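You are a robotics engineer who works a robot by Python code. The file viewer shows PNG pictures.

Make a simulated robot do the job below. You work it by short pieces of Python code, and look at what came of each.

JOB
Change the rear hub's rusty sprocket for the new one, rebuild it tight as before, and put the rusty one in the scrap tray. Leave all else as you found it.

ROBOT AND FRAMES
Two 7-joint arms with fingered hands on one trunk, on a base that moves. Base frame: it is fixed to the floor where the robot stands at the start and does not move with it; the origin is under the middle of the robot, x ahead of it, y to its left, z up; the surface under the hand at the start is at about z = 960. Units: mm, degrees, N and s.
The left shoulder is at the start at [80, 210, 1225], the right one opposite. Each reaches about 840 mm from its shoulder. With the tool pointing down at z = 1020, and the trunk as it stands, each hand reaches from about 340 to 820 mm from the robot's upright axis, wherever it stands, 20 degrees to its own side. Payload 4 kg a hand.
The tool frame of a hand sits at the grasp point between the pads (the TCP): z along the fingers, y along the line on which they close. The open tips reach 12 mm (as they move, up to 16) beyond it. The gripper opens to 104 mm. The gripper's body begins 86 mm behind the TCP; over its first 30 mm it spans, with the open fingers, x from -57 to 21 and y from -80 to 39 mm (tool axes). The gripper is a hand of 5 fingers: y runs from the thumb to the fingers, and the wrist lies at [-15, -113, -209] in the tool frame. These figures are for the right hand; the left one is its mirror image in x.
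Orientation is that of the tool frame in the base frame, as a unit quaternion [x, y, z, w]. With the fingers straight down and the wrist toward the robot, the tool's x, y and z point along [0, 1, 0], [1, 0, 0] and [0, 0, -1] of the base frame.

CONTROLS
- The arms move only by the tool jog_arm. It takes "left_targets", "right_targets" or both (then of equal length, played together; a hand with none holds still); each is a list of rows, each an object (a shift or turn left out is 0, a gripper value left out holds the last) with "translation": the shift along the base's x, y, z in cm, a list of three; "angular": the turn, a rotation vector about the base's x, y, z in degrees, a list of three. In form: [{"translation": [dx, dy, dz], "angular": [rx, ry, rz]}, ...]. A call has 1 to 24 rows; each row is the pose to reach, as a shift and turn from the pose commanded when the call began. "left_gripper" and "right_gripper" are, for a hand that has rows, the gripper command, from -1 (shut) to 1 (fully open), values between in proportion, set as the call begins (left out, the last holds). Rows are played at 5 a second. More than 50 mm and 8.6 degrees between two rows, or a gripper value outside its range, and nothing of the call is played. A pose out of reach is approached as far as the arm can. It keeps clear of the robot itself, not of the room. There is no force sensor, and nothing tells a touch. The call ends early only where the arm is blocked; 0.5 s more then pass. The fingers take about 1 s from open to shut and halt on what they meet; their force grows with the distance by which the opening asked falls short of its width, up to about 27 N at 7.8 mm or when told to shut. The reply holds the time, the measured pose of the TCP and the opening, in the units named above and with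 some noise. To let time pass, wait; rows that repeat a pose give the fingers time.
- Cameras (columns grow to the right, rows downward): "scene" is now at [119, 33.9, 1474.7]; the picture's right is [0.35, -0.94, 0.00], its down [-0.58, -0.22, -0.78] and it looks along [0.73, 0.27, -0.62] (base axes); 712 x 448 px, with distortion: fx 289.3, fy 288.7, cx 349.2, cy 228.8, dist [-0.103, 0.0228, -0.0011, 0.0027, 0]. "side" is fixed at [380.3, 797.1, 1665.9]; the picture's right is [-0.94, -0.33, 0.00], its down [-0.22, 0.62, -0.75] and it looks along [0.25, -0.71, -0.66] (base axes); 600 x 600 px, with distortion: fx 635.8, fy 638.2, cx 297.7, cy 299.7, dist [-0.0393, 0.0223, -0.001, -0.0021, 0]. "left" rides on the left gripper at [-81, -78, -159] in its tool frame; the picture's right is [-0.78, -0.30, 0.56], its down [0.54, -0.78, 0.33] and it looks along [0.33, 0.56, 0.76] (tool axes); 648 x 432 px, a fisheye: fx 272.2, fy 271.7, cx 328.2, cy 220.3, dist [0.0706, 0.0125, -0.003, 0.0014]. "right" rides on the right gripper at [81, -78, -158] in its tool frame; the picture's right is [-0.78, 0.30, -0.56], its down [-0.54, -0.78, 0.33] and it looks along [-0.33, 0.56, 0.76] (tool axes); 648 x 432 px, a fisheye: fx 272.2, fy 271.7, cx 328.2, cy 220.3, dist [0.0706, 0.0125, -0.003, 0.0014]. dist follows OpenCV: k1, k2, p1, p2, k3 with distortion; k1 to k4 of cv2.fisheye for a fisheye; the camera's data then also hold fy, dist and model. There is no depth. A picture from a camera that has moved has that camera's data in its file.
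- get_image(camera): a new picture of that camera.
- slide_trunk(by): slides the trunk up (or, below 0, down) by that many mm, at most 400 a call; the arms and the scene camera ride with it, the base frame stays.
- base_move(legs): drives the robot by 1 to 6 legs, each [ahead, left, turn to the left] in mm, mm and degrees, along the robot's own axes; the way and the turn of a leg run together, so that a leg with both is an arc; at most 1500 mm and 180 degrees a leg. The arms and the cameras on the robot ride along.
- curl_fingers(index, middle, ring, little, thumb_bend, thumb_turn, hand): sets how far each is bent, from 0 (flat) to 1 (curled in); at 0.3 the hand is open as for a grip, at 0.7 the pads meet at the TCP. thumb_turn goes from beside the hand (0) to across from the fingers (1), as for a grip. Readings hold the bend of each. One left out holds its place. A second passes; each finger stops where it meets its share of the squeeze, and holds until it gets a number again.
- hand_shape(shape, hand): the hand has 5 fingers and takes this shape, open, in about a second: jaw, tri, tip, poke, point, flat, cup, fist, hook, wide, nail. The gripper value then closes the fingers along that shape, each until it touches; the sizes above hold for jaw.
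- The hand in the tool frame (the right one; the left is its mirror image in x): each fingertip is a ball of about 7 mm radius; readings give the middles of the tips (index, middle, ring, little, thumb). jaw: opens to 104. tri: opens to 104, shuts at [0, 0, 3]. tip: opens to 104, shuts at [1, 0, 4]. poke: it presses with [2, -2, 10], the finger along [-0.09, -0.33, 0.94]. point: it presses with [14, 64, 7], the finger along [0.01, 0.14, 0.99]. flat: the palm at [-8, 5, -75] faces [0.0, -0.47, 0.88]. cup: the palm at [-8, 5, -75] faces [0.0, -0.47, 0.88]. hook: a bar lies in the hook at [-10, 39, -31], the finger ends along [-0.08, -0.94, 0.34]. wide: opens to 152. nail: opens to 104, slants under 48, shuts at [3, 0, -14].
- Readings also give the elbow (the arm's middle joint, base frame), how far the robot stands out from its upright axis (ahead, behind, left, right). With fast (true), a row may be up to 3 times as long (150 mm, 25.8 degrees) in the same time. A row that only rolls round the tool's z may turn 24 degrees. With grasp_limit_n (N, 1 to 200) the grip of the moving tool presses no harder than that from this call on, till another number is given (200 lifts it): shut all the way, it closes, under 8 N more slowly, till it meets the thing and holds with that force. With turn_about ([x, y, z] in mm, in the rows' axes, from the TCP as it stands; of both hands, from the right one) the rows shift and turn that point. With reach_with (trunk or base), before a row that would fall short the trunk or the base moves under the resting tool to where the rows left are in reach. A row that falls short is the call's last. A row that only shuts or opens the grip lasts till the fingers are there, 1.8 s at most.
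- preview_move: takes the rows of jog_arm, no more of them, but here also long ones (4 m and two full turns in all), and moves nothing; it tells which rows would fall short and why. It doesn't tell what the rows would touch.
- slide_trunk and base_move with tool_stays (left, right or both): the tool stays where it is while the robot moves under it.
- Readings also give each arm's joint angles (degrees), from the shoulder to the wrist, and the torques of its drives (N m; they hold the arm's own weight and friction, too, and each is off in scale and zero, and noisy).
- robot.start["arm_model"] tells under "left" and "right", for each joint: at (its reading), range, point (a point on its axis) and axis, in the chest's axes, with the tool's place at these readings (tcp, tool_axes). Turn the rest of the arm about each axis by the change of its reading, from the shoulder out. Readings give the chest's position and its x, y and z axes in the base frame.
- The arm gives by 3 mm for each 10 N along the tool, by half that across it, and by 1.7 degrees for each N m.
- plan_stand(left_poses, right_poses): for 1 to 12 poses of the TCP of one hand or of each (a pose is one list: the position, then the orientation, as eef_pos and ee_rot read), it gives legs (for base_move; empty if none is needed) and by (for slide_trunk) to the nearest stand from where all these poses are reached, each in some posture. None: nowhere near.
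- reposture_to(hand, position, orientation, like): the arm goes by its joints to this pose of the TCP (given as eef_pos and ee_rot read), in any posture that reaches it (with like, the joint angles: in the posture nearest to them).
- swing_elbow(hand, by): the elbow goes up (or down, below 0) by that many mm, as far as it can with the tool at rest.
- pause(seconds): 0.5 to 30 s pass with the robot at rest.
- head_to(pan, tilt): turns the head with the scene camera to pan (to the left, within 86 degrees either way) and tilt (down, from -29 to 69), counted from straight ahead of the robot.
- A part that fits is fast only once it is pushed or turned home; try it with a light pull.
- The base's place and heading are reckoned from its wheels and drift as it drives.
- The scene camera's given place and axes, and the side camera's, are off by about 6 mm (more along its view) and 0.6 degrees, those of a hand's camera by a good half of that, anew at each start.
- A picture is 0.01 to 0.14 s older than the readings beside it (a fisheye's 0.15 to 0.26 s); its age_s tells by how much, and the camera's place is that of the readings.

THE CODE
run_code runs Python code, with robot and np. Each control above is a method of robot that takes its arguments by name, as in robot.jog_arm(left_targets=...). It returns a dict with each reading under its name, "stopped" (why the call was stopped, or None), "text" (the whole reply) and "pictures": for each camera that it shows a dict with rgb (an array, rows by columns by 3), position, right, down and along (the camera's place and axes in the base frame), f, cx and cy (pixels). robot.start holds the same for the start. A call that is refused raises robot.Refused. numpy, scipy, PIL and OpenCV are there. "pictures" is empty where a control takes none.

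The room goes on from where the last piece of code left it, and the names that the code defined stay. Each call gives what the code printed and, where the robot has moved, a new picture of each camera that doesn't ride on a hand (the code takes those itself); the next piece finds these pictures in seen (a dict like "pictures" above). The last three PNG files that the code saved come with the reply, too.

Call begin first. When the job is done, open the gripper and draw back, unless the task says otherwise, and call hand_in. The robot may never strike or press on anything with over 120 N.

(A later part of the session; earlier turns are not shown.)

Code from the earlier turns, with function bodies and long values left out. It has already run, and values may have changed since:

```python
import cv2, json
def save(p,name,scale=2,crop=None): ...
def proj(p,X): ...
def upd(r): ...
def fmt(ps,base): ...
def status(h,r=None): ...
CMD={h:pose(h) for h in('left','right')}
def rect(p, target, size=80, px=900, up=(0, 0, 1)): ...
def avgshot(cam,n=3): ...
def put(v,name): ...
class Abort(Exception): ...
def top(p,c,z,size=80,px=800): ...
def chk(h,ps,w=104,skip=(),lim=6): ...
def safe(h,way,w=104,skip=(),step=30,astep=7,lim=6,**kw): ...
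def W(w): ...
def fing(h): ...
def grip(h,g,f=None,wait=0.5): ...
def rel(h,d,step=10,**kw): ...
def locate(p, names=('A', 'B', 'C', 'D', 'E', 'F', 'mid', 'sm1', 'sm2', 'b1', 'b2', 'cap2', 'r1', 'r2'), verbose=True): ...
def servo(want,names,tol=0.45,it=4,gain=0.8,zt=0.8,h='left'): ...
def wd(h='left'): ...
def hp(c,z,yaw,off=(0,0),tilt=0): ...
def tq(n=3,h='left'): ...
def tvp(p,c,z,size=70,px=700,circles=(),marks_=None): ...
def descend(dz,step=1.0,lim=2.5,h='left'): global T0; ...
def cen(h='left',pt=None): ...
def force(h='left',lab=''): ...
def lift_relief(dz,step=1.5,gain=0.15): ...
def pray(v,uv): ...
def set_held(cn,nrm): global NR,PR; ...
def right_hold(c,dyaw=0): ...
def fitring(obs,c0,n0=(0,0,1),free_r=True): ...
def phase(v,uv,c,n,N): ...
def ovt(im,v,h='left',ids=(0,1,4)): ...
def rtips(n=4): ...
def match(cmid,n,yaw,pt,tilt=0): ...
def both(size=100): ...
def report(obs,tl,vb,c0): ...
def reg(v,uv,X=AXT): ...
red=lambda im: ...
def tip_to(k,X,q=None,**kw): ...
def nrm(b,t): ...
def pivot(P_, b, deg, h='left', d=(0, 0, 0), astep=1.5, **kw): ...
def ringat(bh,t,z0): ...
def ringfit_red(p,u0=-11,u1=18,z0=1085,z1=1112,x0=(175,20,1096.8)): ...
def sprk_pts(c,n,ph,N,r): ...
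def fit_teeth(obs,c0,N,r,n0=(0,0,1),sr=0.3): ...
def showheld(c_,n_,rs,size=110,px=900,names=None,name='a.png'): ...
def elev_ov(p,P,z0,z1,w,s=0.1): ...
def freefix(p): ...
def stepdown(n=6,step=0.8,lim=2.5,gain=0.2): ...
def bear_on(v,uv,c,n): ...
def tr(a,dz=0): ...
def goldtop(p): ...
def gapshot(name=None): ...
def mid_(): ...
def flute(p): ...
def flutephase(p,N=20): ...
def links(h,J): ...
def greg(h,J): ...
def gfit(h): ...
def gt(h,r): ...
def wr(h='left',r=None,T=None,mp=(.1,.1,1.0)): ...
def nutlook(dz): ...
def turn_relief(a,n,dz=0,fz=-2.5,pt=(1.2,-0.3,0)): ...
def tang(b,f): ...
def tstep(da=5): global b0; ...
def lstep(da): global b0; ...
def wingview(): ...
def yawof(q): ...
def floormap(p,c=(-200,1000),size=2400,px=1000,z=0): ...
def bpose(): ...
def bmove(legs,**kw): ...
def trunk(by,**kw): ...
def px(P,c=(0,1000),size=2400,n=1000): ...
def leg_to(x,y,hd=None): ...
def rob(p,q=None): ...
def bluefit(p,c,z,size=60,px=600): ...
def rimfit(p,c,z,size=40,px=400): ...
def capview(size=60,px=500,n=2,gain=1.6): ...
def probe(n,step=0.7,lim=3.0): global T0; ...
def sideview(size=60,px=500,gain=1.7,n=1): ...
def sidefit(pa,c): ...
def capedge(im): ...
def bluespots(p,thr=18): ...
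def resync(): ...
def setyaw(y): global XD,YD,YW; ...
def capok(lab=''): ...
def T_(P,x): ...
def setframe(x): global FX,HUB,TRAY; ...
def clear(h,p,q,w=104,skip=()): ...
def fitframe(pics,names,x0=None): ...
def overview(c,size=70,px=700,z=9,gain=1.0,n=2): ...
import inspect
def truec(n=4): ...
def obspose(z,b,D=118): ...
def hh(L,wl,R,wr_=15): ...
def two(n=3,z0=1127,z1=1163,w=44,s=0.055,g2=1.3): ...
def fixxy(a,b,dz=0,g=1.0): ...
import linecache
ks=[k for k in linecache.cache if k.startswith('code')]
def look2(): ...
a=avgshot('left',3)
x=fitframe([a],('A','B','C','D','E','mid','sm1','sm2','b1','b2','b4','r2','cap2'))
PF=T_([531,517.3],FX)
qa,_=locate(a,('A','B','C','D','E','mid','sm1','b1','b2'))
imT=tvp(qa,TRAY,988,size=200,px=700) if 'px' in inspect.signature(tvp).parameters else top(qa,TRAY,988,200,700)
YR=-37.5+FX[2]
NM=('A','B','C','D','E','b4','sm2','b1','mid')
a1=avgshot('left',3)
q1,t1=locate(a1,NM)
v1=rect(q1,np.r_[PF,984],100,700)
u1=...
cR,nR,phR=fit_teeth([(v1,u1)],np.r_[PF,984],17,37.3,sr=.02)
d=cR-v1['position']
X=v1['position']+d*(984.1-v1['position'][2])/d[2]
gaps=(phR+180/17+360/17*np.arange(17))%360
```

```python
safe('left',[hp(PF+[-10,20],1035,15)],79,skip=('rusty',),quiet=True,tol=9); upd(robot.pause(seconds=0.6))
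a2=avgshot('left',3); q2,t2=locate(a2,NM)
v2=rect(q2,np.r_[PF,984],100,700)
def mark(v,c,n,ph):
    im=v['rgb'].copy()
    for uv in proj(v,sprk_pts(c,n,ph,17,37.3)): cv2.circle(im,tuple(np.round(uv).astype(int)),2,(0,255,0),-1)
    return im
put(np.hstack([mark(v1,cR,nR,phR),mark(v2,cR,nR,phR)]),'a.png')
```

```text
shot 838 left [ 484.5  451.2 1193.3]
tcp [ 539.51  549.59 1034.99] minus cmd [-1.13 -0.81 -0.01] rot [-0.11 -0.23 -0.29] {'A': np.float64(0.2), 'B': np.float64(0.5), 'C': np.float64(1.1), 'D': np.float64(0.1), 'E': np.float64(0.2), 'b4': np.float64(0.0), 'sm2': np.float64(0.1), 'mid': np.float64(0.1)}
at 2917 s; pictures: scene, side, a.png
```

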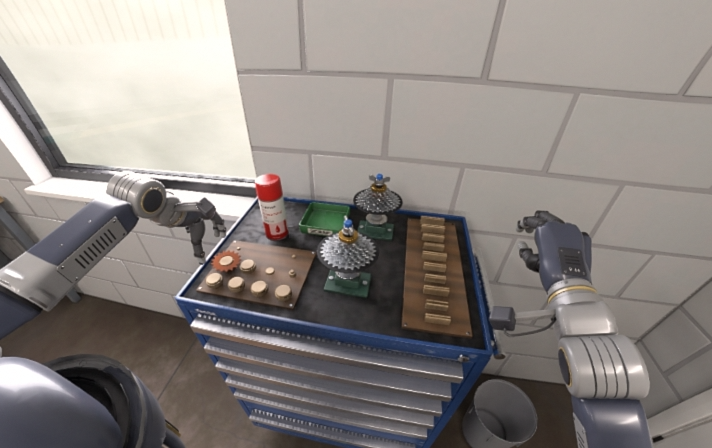

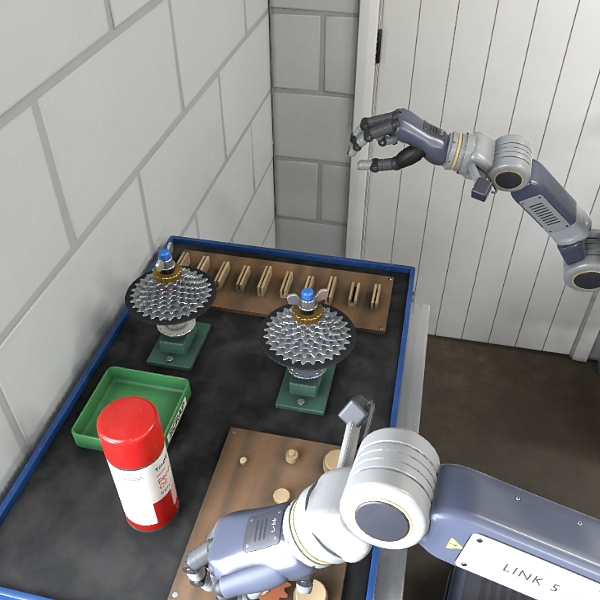

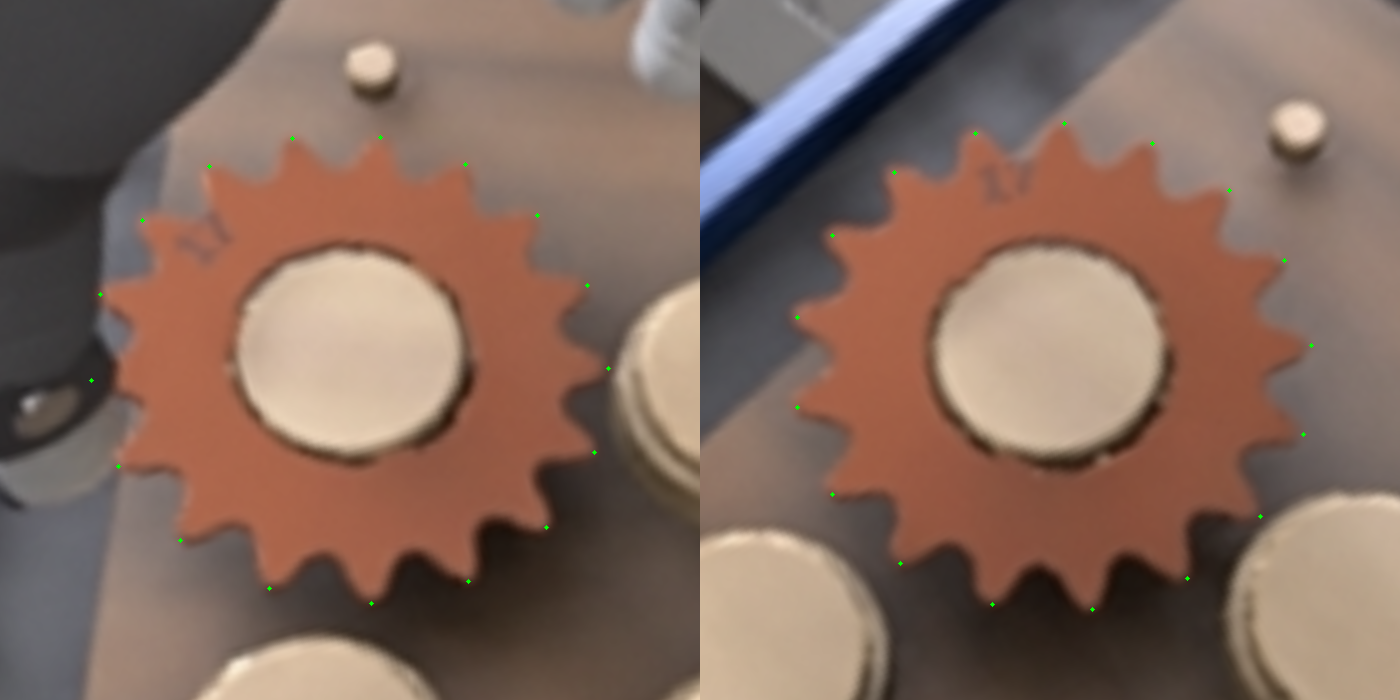

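```python
u2=np.array([(975,132),(1063,123),(1152,142),(1228,190),(1283,260),(1310,345),(1302,434),(1259,517),(1186,580),(1092,609),(991,605),(899,563),(832,494),(796,408),(795,317),(831,234),(894,170)])-[700,0]
cR,nR,phR=fit_teeth([(v1,u1),(v2,u2)],cR,17,37.3,n0=nR)
gaps=(phR+180/17+360/17*np.arange(17))%360; g=gaps[np.argmin(abs(gaps-143.7))]; YR=g-180
pw,qw=match(cR,nR,YR,np.array([1,-2,7.8])); print(YR,pw)
print({k:round(float(x),1) for k,x in chk('left',[(pw,qw)],80,skip=('rusty',),lim=-99).items() if x<20})
safe('left',[hp(PF,1028,-15),(pw+nR*22+[0.5,2,0],qw)],w=79,skip=('rusty',),quiet=True,tol=9)
NM=('A','B','C','E','b4','sm2','b1','mid')
a,q_,t=servo(pw+nR*14,NM,it=3); print('cmd-true',CMD['left'][0]-t)
rel('left',-nR*6,step=3,quiet=True); T0=tq(2)
for k in range(3):
    rel('left',-nR*2,quiet=True); f=force()
    if np.linalg.norm(f)>3: raise Abort('contact')
a,q_,t=servo(pw,NM,it=3,zt=0.6)
v,t=showheld(cR,nR,(37.3,30.6),size=120,names=NM); force()
```

```text
c [551.03 530.08 982.74] tilt 6.1 low side 253 tooth phase 6.1 dr -0.02 rms 0.19
-36.24639612043535 [551.81 527.31 990.33]
{'pegD': 14.6, 'pegE': 5.4, 'pegF': 18.5}
shot 839 left [ 435.4  492.1 1163.7]
tcp [ 551.31  526.31 1012.14] minus cmd [-0.29 -0.76 -0.06] rot [-0.11 -0.09 -0.16] {'A': np.float64(0.1), 'B': np.float64(0.1), 'C': np.float64(0.3), 'E': np.float64(0.3), 'b4': np.float64(0.4), 'sm2': np.float64(0.1), 'b1': np.float64(0.9), 'mid': np.float64(0.1)}
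  servo err [ 0.05 -0.43 -7.89]
shot 840 left [ 435.2  492.8 1158.5]
  servo err [ 0.27 -0.22 -1.59]
shot 841 left [ 435.3  490.7 1157.1]
  servo err [0.35 0.49 0.06]
cmd-true [0.84 1.15 0.42]
 c [552.22 527.72 993.18] F [ 0.54 -0.23 -0.92] w 81.2
 c [552.29 527.92 991.19] F [-0.09  0.07 -0.07] w 81.2
 c [552.35 528.12 989.2 ] F [-0.19 -0.15 -0.01] w 81.2
shot 842 left [ 435.2  492.4 1145.2]
tcp [551.61 526.8  992.53] minus cmd [-0.63 -0.97 -0.15] rot [-0.17 -0.05 -0.14] {'A': np.float64(0.3), 'B': np.float64(0.2), 'C': np.float64(0.6), 'E': np.float64(0.2), 'b4': np.float64(0.1), 'sm2': np.float64(0.6), 'b1': np.float64(0.3), 'mid': np.float64(0.2)}
  servo err [ 0.19  0.51 -2.2 ]
shot 843 left [ 435.8  492.8 1143.1]
  servo err [-0.26  0.74 -0.21]
shot 844 left [ 436.2  494.2 1142.9]
  servo err [-0.4   0.11 -0.07]
shot 845 left [ 436.2  494.2 1142.9]
 c [552.3  529.12 987.27] F [ 0.03 -0.12 -0.54] w 81.2
at 2931 s; pictures: scene, side, a.png
```

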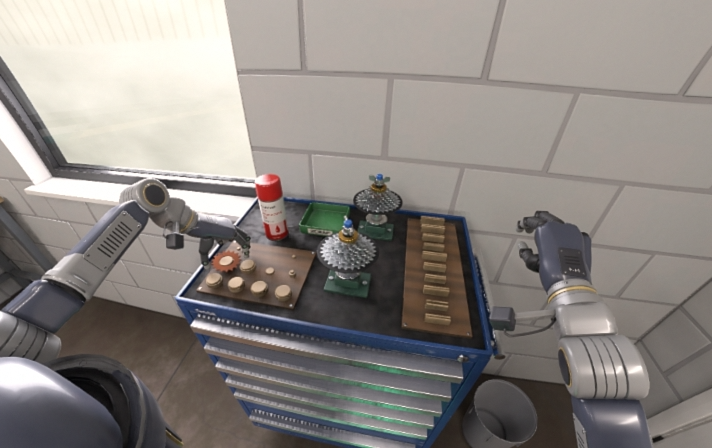

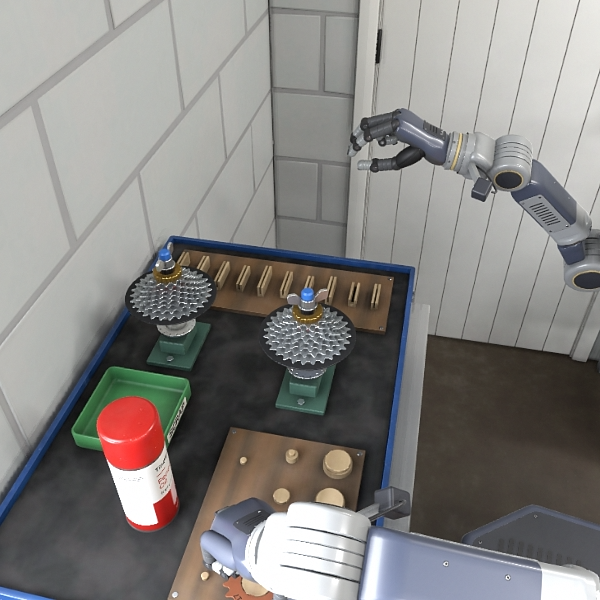

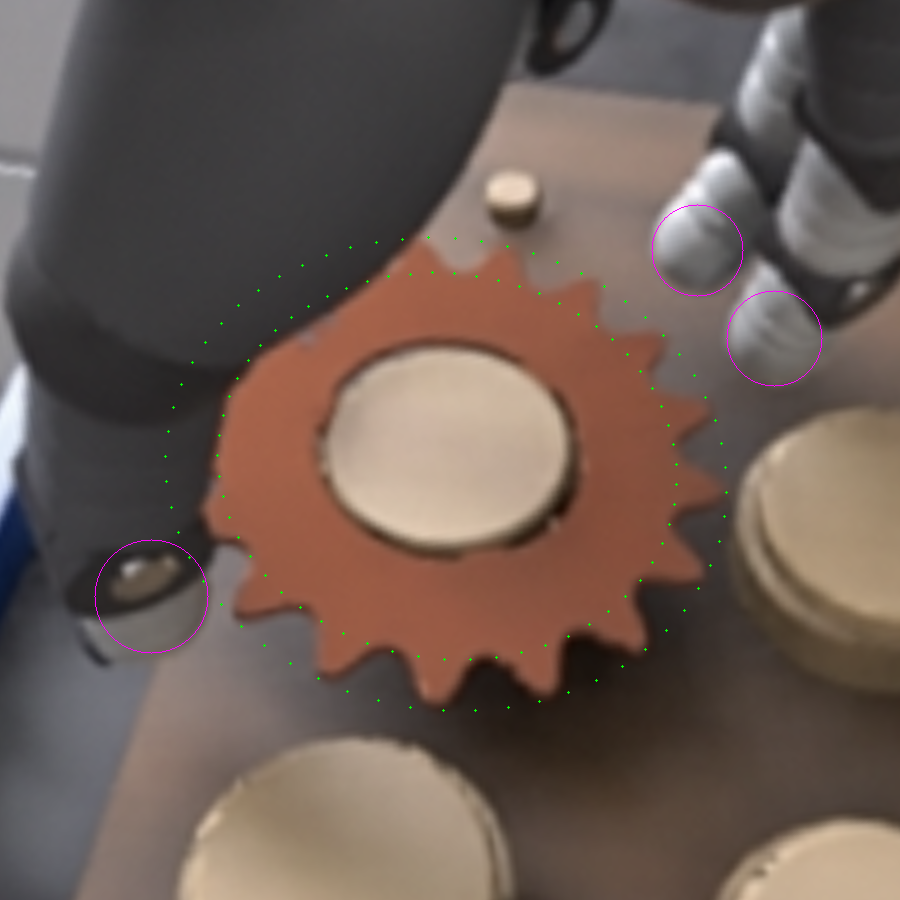

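```python
T0=tq(3)
grip('left',W(70),11); grip('left',-1,11); upd(robot.pause(seconds=1)); fing('left'); force()
PT=np.array([1,-2,9.]); W0=wd()
if not 48<W0<66: raise Abort('odd width')
lift_relief(7.5,1.5); rel('left',[0,0,8],step=3,quiet=True); fing('left')
v,t=showheld(cen(),nR,(37.3,17.7),size=110)
```

```text
w 72.3 tips [[-8.7, 42.2, 3.6], [8.9, 41.9, 3.6], [25.0, -6.6, -54.6], [35.4, -8.0, -62.5], [0.1, -44.9, 3.2]] bend [0.43, 0.43, 0.95, 0.96, 0.42, 0.99] tq [-0.11, 19.78, 7.63, 3.31, 0.73, 0.77, -0.02]
w 48.9 tips [[-8.2, 20.7, 1.9], [9.4, 35.5, 4.3], [24.8, -6.9, -59.9], [36.4, -7.4, -67.3], [0.3, -34.6, 3.1]] bend [0.61, 0.49, 0.98, 1.0, 0.5, 1.0] tq [0.46, 18.47, 5.38, 2.69, 0.24, 0.36, -0.01]
w 47.5 tips [[-7.4, 19.8, 3.2], [9.4, 35.5, 4.3], [25.6, -5.0, -64.4], [37.6, -5.8, -71.5], [0.3, -34.6, 3.1]] bend [0.61, 0.49, 1.0, 1.0, 0.5, 1.0] tq [0.51, 18.05, 5.54, 2.37, 0.18, 0.35, -0.06]
 c [552.3  529.12 987.27] F [-0.19  0.72 -5.82] w 47.5
Traceback (most recent call last):
  File "code421", line 4, in <module>
    if not 48<W0<66: raise Abort('odd width')
                     ^^^^^^^^^^^^^^^^^^^^^^^^
Abort: odd width
at 2938 s; pictures: scene, side
```

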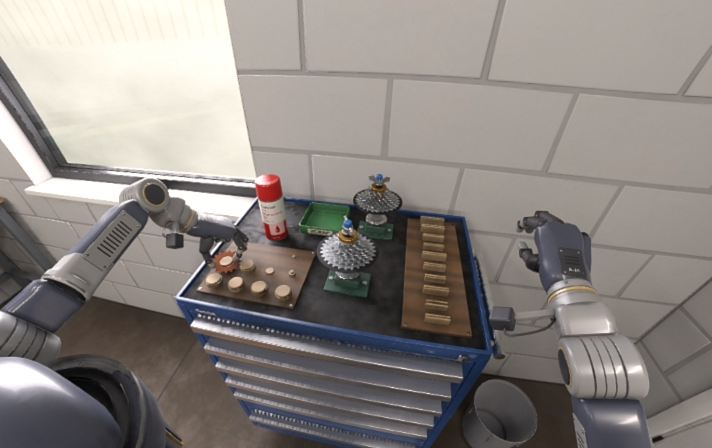

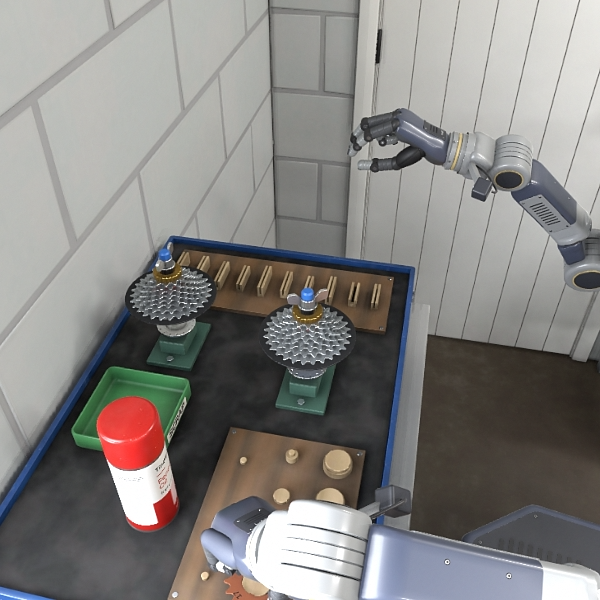

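```python
v,t=showheld(cR,nR,(37.3,30.6),size=120,names=NM); force()
```

```text
shot 846 left [ 435.6  492.  1144.3]
 c [551.45 531.66 981.97] F [-0.12  0.98 -5.81] w 47.5
at 2939 s; pictures: scene, side, a.png
```

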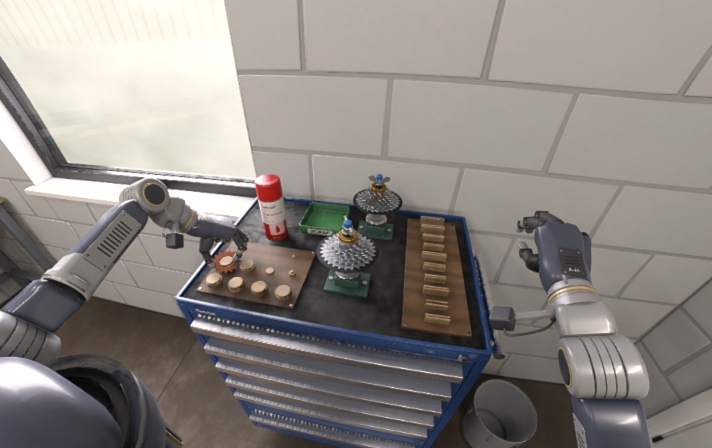

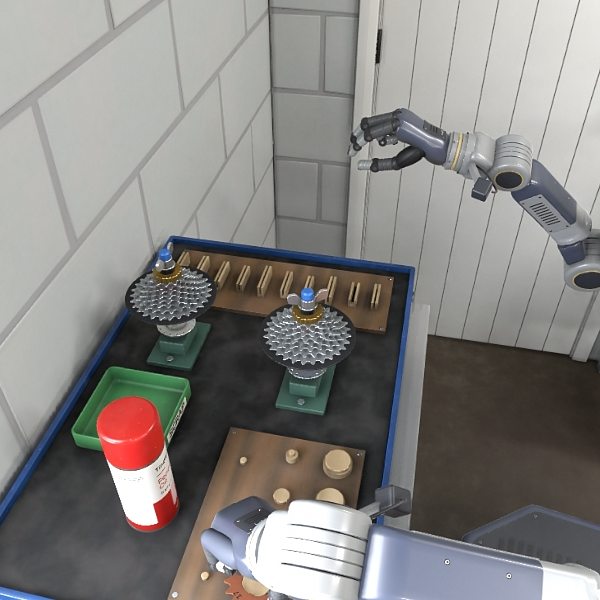

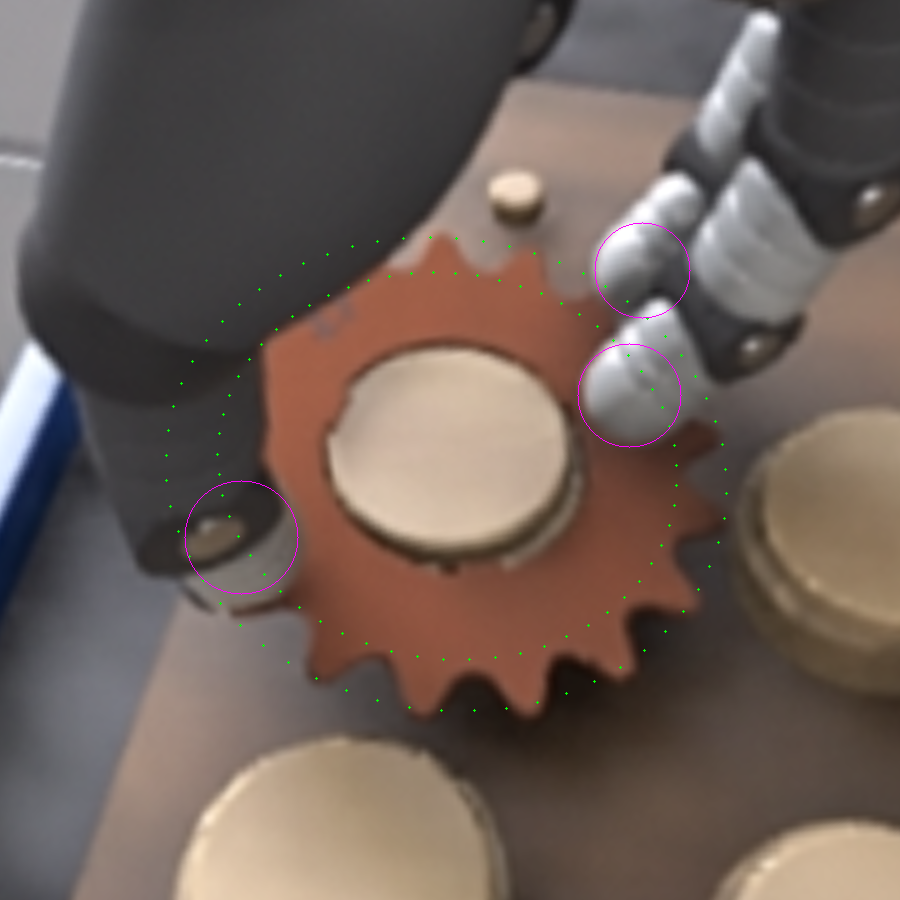

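```python
grip('left',-1,4); grip('left',W(60),4); grip('left',W(70),4); grip('left',W(80),6); force()
rel('left',[0,0,34],step=5,quiet=True,tol=9); upd(robot.pause(seconds=0.6))
a1=avgshot('left',3); q1,t1=locate(a1,NM); v1=rect(q1,np.r_[PF,984],100,700)
safe('left',[hp(PF+[-10,20],1035,15)],79,skip=('rusty',),quiet=True,tol=9); upd(robot.pause(seconds=0.6))
a2=avgshot('left',3); q2,t2=locate(a2,NM); v2=rect(q2,np.r_[PF,984],100,700)
put(np.hstack([v1['rgb'],v2['rgb']]),'a.png')
```

```text
w 50.0 tips [[-7.8, 24.2, 3.3], [9.3, 34.4, 4.6], [24.6, -4.5, -63.7], [37.0, -7.3, -68.3], [-0.2, -36.7, 3.0]] bend [0.57, 0.49, 1.0, 1.0, 0.49, 1.0] tq [0.97, 17.88, 5.43, 2.27, -0.09, 0.12, -0.1]
w 60.4 tips [[-9.5, 37.2, 4.1], [9.2, 38.2, 3.8], [25.0, -7.0, -55.5], [36.1, -8.4, -61.4], [-0.5, -39.2, 3.1]] bend [0.47, 0.46, 0.95, 0.96, 0.48, 1.0] tq [0.62, 19.36, 6.43, 2.79, 0.3, 0.48, -0.05]
w 71.8 tips [[-8.8, 41.7, 4.5], [8.5, 42.6, 4.1], [25.0, -7.0, -55.5], [36.1, -8.4, -61.4], [-0.8, -43.1, 2.0]] bend [0.43, 0.43, 0.95, 0.96, 0.42, 0.99] tq [-0.06, 19.87, 7.67, 3.42, 0.75, 0.81, -0.01]
w 81.0 tips [[-9.8, 46.8, 4.4], [8.2, 46.7, 3.9], [25.0, -7.0, -55.5], [36.1, -8.4, -61.4], [-0.2, -48.3, 3.0]] bend [0.39, 0.39, 0.95, 0.96, 0.39, 0.99] tq [0.06, 19.77, 7.61, 3.45, 0.74, 0.8, -0.02]
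 c [551.45 531.66 981.97] F [ 0.04 -0.13  0.15] w 81.0
shot 847 left [ 436.4  492.3 1176.6]
tcp [ 552.61  527.05 1024.6 ] minus cmd [ 0.42 -1.72 -0.15] rot [-0.09 -0.05 -0.11] {'A': np.float64(0.1), 'B': np.float64(0.1), 'C': np.float64(0.4), 'E': np.float64(0.2), 'b4': np.float64(0.4), 'sm2': np.float64(0.1), 'b1': np.float64(1.4), 'mid': np.float64(0.2)}
shot 848 left [ 483.5  451.  1193.2]
tcp [ 539.4   549.82 1034.92] minus cmd [-1.24 -0.58 -0.08] rot [-0.16 -0.21 -0.18] {'A': np.float64(0.4), 'B': np.float64(0.3), 'C': np.float64(0.5), 'E': np.float64(0.3), 'b4': np.float64(0.1), 'sm2': np.float64(0.1), 'mid': np.float64(0.1)}
at 2950 s; pictures: scene, side, a.png
```

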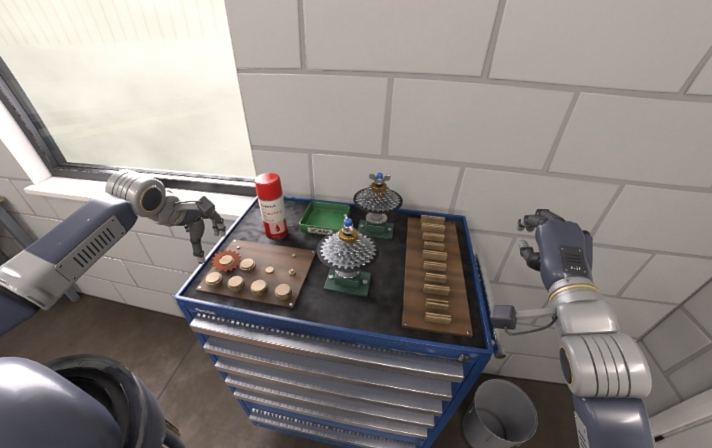

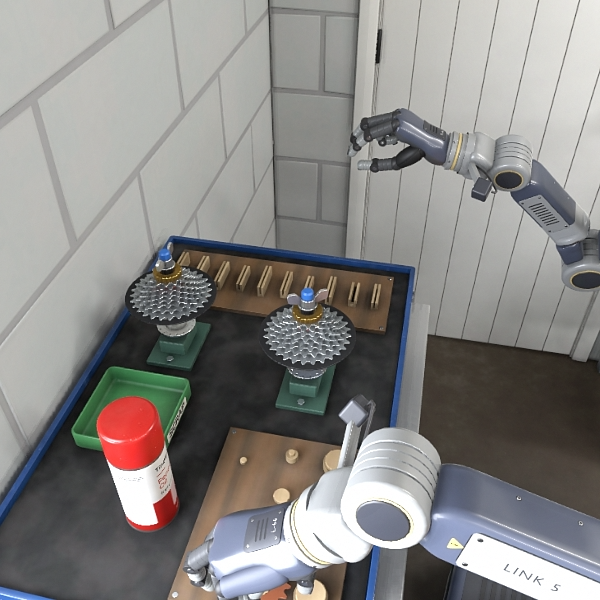

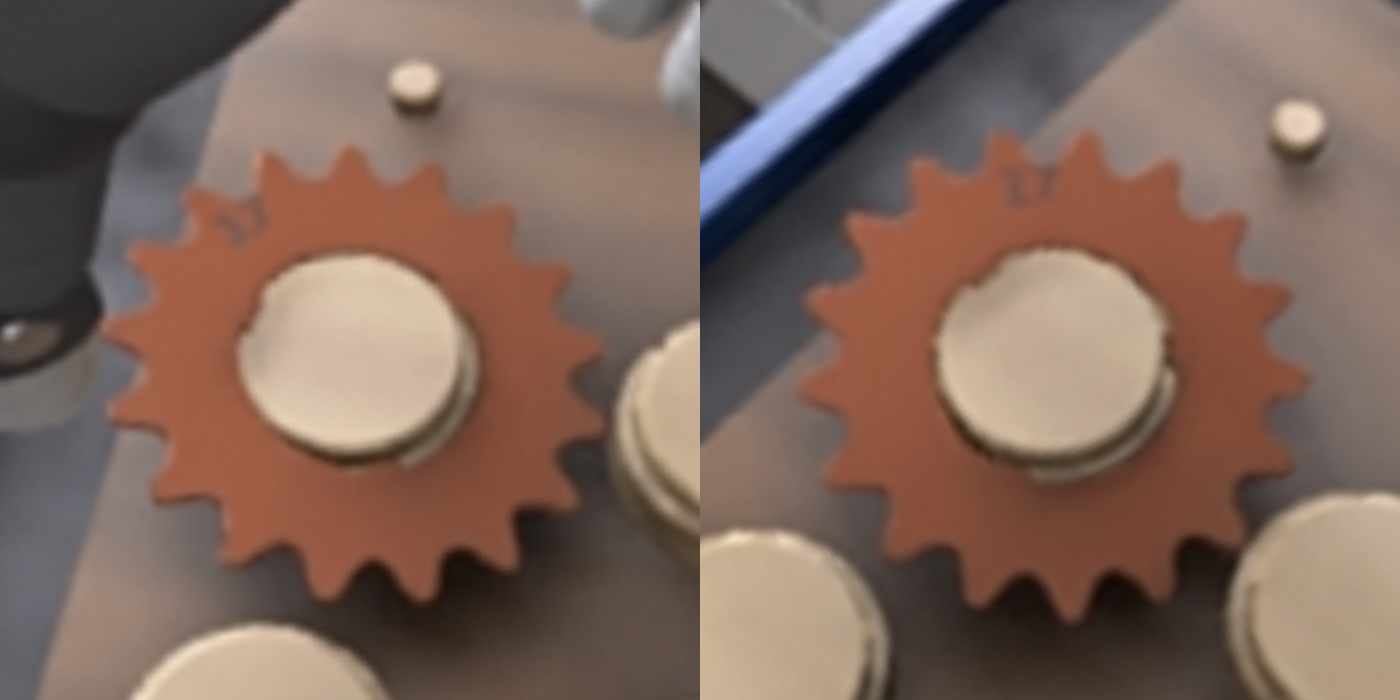

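```python
u1=np.array([(262,150),(350,143),(437,163),(513,205),(571,267),(603,348),(605,432),(577,508),(512,571),(424,604),(321,602),(226,568),(154,501),(109,416),(102,327),(131,245),(188,186)])
u2=np.array([(1000,129),(1090,127),(1177,160),(1249,216),(1295,293),(1310,381),(1294,468),(1243,547),(1166,603),(1072,625),(974,610),(888,559),(827,481),(800,390),(806,296),(848,214),(916,157)])-[700,0]
cR,nR,phR=fit_teeth([(v1,u1),(v2,u2)],cR,17,37.3,n0=nR)
gaps=(phR+180/17+360/17*np.arange(17))%360; print(np.round(gaps,1))
for g in gaps:
    if 100<g<260:
        for pz in (7.8,5.5):
            pw,qw=match(cR,nR,g-180,np.array([1,-2,pz])); tp=pw+qw.apply([[-9,46,4],[9,46,4],[0,-47,3]])
            print(round(g-180,1),pz,{k:round(float(x),1) for k,x in chk('left',[(pw,qw)],80,skip=('rusty','pegF'),lim=-99).items() if x<15},tp.round(0).tolist())
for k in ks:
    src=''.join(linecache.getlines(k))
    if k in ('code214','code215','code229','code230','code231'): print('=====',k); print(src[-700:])
```

```text
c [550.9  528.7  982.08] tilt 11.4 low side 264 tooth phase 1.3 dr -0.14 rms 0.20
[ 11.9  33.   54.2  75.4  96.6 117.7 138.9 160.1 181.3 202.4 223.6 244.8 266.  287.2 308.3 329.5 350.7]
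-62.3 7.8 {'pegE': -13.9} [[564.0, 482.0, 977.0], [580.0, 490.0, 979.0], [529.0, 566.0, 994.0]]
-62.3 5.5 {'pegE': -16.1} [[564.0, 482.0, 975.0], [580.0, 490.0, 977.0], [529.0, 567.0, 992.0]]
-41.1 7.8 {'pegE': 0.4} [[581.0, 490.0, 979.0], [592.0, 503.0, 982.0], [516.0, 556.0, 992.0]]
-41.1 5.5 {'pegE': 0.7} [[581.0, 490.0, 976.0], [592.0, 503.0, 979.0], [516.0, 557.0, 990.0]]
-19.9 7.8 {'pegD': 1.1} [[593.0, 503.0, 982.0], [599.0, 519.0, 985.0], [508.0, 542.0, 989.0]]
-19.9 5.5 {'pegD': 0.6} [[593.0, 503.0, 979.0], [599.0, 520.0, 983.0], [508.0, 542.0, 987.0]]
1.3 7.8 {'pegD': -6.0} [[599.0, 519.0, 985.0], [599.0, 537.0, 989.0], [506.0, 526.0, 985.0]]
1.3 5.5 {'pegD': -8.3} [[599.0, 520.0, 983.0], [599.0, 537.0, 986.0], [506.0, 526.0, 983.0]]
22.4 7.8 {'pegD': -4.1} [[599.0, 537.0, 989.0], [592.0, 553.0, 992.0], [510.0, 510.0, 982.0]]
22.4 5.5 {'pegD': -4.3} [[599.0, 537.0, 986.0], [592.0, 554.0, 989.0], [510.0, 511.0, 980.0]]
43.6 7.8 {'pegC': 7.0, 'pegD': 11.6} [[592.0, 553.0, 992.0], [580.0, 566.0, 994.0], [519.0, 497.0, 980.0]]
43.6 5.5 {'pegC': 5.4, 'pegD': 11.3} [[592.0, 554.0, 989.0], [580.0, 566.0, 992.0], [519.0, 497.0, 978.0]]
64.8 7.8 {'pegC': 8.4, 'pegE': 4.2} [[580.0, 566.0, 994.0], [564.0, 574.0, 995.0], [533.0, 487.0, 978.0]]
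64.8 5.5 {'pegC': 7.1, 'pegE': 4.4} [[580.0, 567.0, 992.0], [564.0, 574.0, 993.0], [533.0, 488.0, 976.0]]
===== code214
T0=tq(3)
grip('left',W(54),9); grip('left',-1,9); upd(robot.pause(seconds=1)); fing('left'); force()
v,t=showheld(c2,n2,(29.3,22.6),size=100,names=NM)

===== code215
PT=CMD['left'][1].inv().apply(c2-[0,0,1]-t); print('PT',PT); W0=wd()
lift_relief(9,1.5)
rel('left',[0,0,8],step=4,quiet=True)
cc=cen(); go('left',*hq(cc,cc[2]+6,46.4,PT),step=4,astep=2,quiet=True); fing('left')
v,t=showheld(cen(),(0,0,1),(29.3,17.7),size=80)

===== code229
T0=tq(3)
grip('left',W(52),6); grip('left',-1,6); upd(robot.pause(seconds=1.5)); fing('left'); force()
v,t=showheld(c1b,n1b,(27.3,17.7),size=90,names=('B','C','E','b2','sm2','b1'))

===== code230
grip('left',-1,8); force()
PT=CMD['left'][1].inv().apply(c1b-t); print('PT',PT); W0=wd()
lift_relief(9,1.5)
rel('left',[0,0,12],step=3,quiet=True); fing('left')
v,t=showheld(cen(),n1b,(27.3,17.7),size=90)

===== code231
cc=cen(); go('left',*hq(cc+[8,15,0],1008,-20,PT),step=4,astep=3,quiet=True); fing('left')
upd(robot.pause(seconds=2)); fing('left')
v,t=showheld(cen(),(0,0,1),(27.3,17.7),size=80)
at 2950 s; pictures: none, as the robot has not moved
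```

```python
YR=43.6; PT0=np.array([0.5,-1.5,5.8]); pw,qw=match(cR,nR,YR,PT0); print(pw)
print(robot.preview_move(left_targets=fmt([(pw+nR*25,qw),(pw,qw)],CMD['left']))['text'][:200])
safe('left',[hp(PF,1030,30),(pw+nR*24+[1,1,0],qw)],w=80,skip=('rusty',),astep=5,quiet=True,tol=9)
NM=('B','C','D','E','b4','sm2','mid','b3')
a,q_,t=servo(pw+nR*16,NM,it=4); print('cmd-true',CMD['left'][0]-t)
rel('left',-nR*6,step=3,quiet=True); T0=tq(2)
for k in range(4):
    rel('left',-nR*2,quiet=True); f=force()
    if np.linalg.norm(f)>3: raise Abort('contact')
a,q_,t=servo(pw,NM,it=3,zt=0.6)
v,t=showheld(cR,nR,(37.3,30.6),size=120,names=NM); force()
```

```text
[552.22 528.22 987.93]
every row is in reach
left fingertips at the last pose, as now bent (base frame): [[593.0, 554.0, 990.0], [581.0, 566.0, 992.0], [529.0, 530.0, 1044.0], [520.0, 535.0, 1052.0], [518.0, 496.0, 978.0]]
shot 849 left [ 548.5  383.5 1144.6]
tcp [ 551.77  524.49 1011.47] minus cmd [-0.97 -0.01  0.02] rot [-0.04 -0.23 -0.19] {'B': np.float64(0.4), 'C': np.float64(0.5), 'D': np.float64(0.7), 'E': np.float64(0.2), 'b4': np.float64(0.3), 'sm2': np.float64(0.2), 'mid': np.float64(0.1), 'b3': np.float64(0.1)}
  servo err [ 0.13  0.59 -7.86]
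shot 850 left [ 548.4  383.7 1137.1]
  servo err [ 0.04 -0.32 -1.25]
shot 851 left [ 546.5  383.9 1136.8]
  servo err [ 0.5   0.42 -0.25]
shot 852 left [ 546.5  384.  1136.8]
  servo err [ 0.43  0.4  -0.32]
cmd-true [1.8  0.38 0.03]
 c [551.47 527.75 987.13] F [-0.14 -0.19  0.2 ] w 81.0
 c [551.51 528.15 985.17] F [-0.52 -0.1   0.64] w 81.0
 c [551.55 528.54 983.21] F [-0.38 -0.17  0.3 ] w 81.0
 c [551.59 528.93 981.25] F [-0.47 -0.33  0.5 ] w 81.0
shot 853 left [ 548.7  386.2 1123.5]
tcp [552.33 528.15 990.1 ] minus cmd [-1.22  0.35 -0.15] rot [-0.07 -0.21 -0.17] {'C': np.float64(0.9), 'D': np.float64(1.0), 'E': np.float64(0.4), 'b4': np.float64(0.3), 'sm2': np.float64(0.2), 'mid': np.float64(0.3), 'b3': np.float64(0.1)}
  servo err [-0.12  0.06 -2.17]
shot 854 left [ 549.1  386.4 1120.7]
  servo err [-0.87 -0.17  0.09]
shot 855 left [ 548.3  385.  1122.8]
  servo err [ 0.44  0.34 -1.05]
shot 856 left [ 548.3  385.1 1122.8]
 c [550.8  528.85 979.59] F [-0.6  -0.5   0.61] w 81.0
at 2967 s; pictures: scene, side, a.png
```

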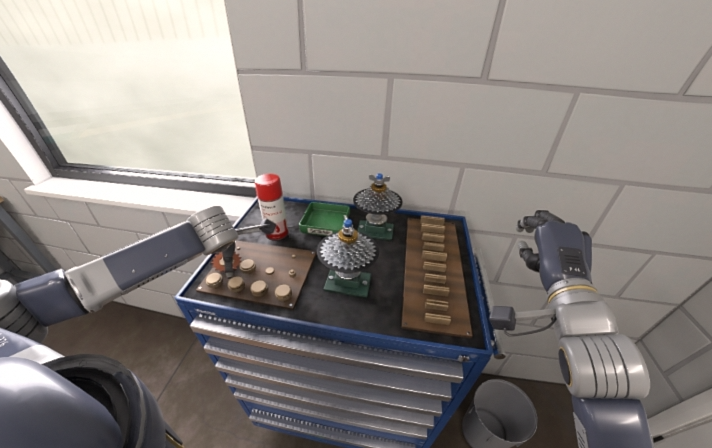

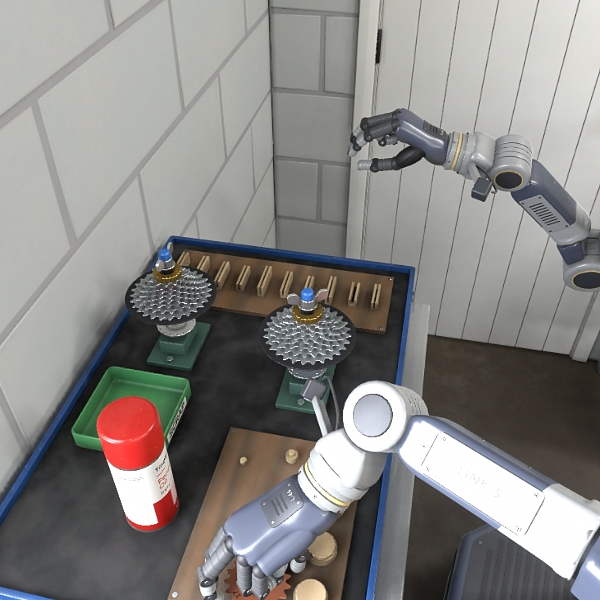

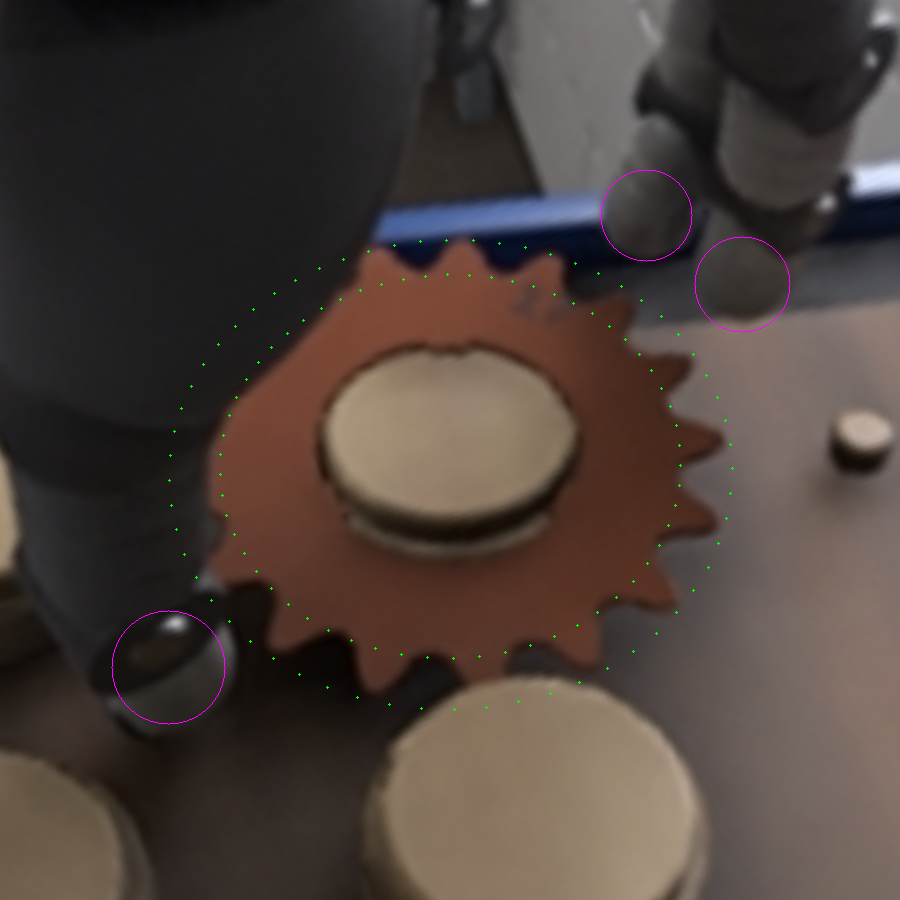

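```python
rel('left',-nR*0.8+[0.2,0.2,0],quiet=True); T0=tq(3)
grip('left',W(70),7); grip('left',W(62),7); force()
grip('left',-1,7); upd(robot.pause(seconds=1)); fing('left'); force()
v,t=showheld(cR,nR,(37.3,30.6),size=120,names=NM); print('plate in tool',CMD['left'][1].inv().apply(cR-t))
```

```text
w 71.2 tips [[-8.8, 42.0, 4.2], [9.2, 41.4, 3.9], [25.0, -7.0, -55.5], [36.1, -8.4, -61.4], [-0.8, -43.7, 3.0]] bend [0.43, 0.43, 0.95, 0.96, 0.42, 0.99] tq [0.42, 17.77, 7.62, 1.96, -1.19, 0.32, 0.04]
w 61.9 tips [[-7.9, 35.2, 4.5], [8.3, 38.3, 4.1], [25.3, -6.1, -62.3], [35.5, -7.7, -66.4], [0.3, -39.6, 2.6]] bend [0.48, 0.46, 0.99, 1.0, 0.45, 0.99] tq [0.22, 16.8, 6.67, 0.66, -1.21, 0.29, 0.01]
 c [551.02 529.21 978.8 ] F [ 1.63  2.08 -3.9 ] w 62.4
w 54.8 tips [[-7.7, 33.0, 4.5], [9.4, 36.4, 4.1], [26.1, -4.9, -64.8], [36.9, -5.7, -70.5], [1.0, -33.6, 2.8]] bend [0.5, 0.47, 1.0, 1.0, 0.5, 1.0] tq [0.29, 14.88, 4.39, 1.25, -0.01, -0.04, -0.16]
w 54.0 tips [[-7.7, 33.0, 4.5], [9.4, 36.4, 4.1], [24.5, -3.9, -64.8], [36.9, -5.7, -70.5], [1.0, -33.6, 2.8]] bend [0.5, 0.47, 1.0, 1.0, 0.5, 1.0] tq [0.2, 14.91, 4.9, 1.38, -0.33, 0.03, -0.07]
 c [551.02 529.21 978.8 ] F [ 0.51  1.05 -8.14] w 54.0
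shot 857 left [ 548.4  385.7 1125.6]
plate in tool [-0.02 -0.82  9.34]
at 2976 s; pictures: scene, side, a.png
```

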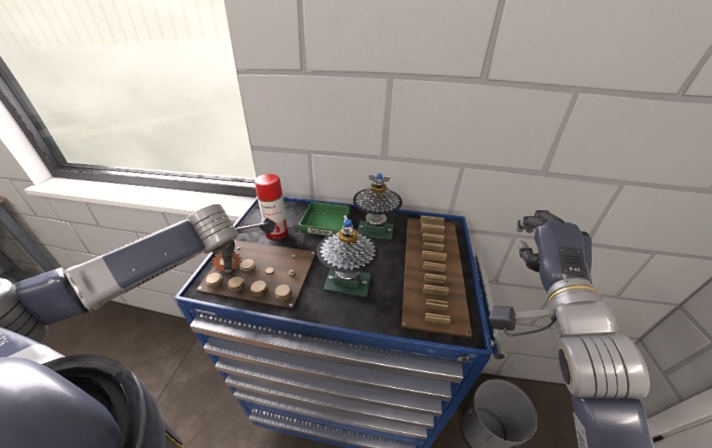

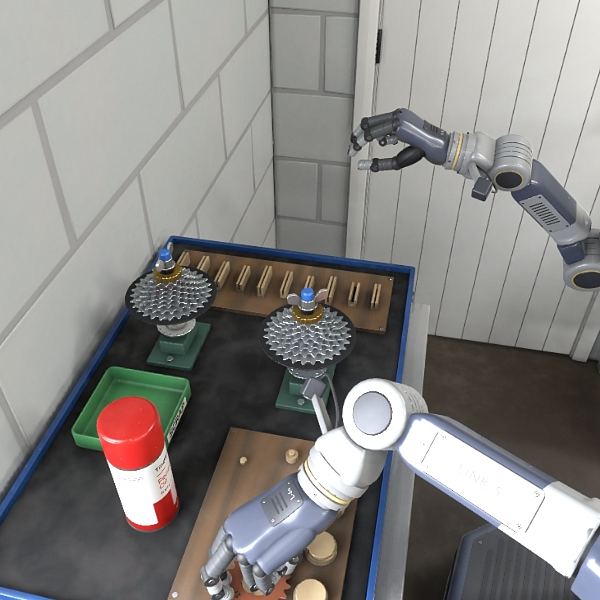

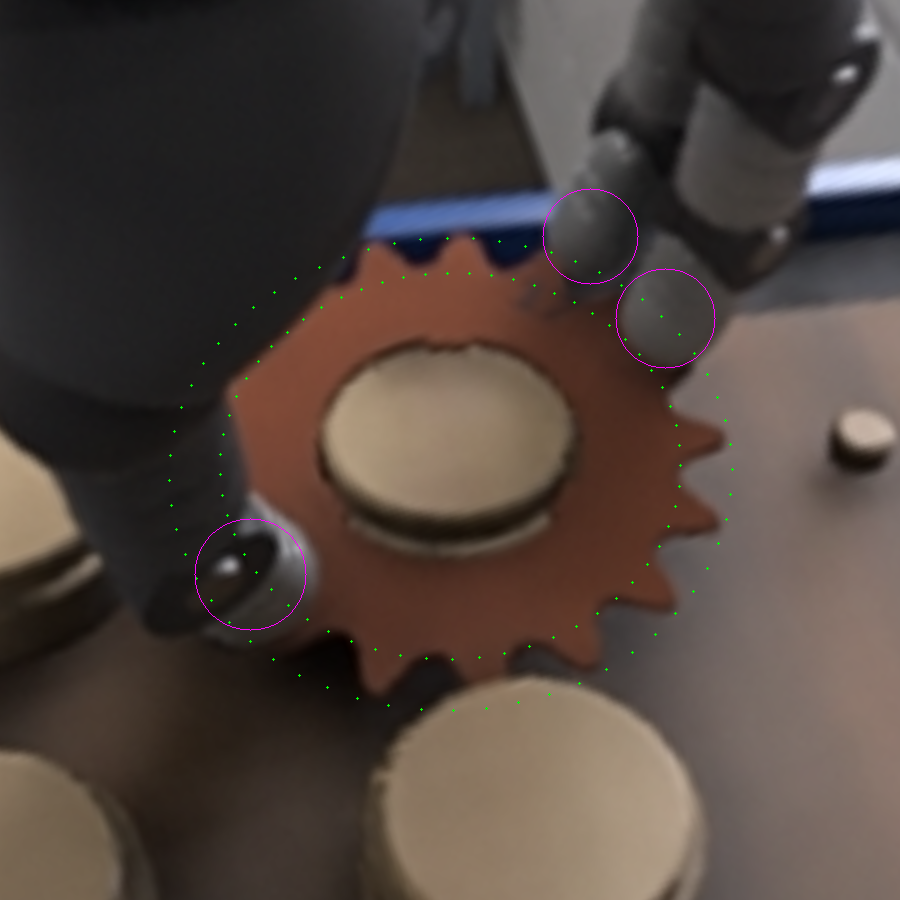

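```python
PT=np.array([0.3,-0.8,9.8])
rel('left',[0,0,1.8],quiet=True,tol=9); force()
grip('left',-1,10); W0=wd()
lift_relief(10.5,1.5)
rel('left',[0,0,8],step=3,quiet=True,tol=9); fing('left')
v,t=showheld(cen(),nR,(37.3,17.7),size=120)
```

```text
c [552.38 529.68 979.91] F [ 0.69  1.13 -7.7 ] w 54.0
w 52.9 tips [[-8.4, 33.2, 4.5], [9.4, 36.4, 4.1], [24.5, -3.9, -64.8], [36.9, -5.7, -70.5], [1.0, -33.6, 2.8]] bend [0.5, 0.47, 1.0, 1.0, 0.5, 1.0] tq [0.29, 14.79, 4.8, 1.4, -0.36, 0.05, -0.05]
F [ 0.59  1.01 -7.8 ] M [ 0.03 -0.02 -0.02]
p [552.97 528.08 991.1 ] F [ 0.34  1.01 -2.53] w 52.6
p [552.97 528.08 992.6 ] F [ 0.48  1.3  -0.19] w 52.6
p [552.97 527.88 994.1 ] F [0.56 1.73 1.78] w 52.4
p [552.97 527.62 995.6 ] F [0.52 0.33 0.7 ] w 52.4
p [552.97 527.62 997.1 ] F [-0.16  0.18  0.73] w 52.4
p [552.97 527.62 998.6 ] F [-0.3   0.05  0.9 ] w 52.4
p [ 552.97  527.62 1000.1 ] F [0.3  0.22 0.58] w 52.4
w 52.4 tips [[-8.4, 33.2, 4.5], [9.1, 36.1, 3.1], [24.5, -3.9, -64.8], [36.9, -5.7, -70.5], [-0.3, -34.2, 3.1]] bend [0.5, 0.48, 1.0, 1.0, 0.51, 1.0] tq [0.2, 18.28, 8.02, 1.75, -1.11, 0.29, -0.03]
shot 858 left [ 547.7  384.8 1142.3]
at 2987 s; pictures: scene, side, a.png
```

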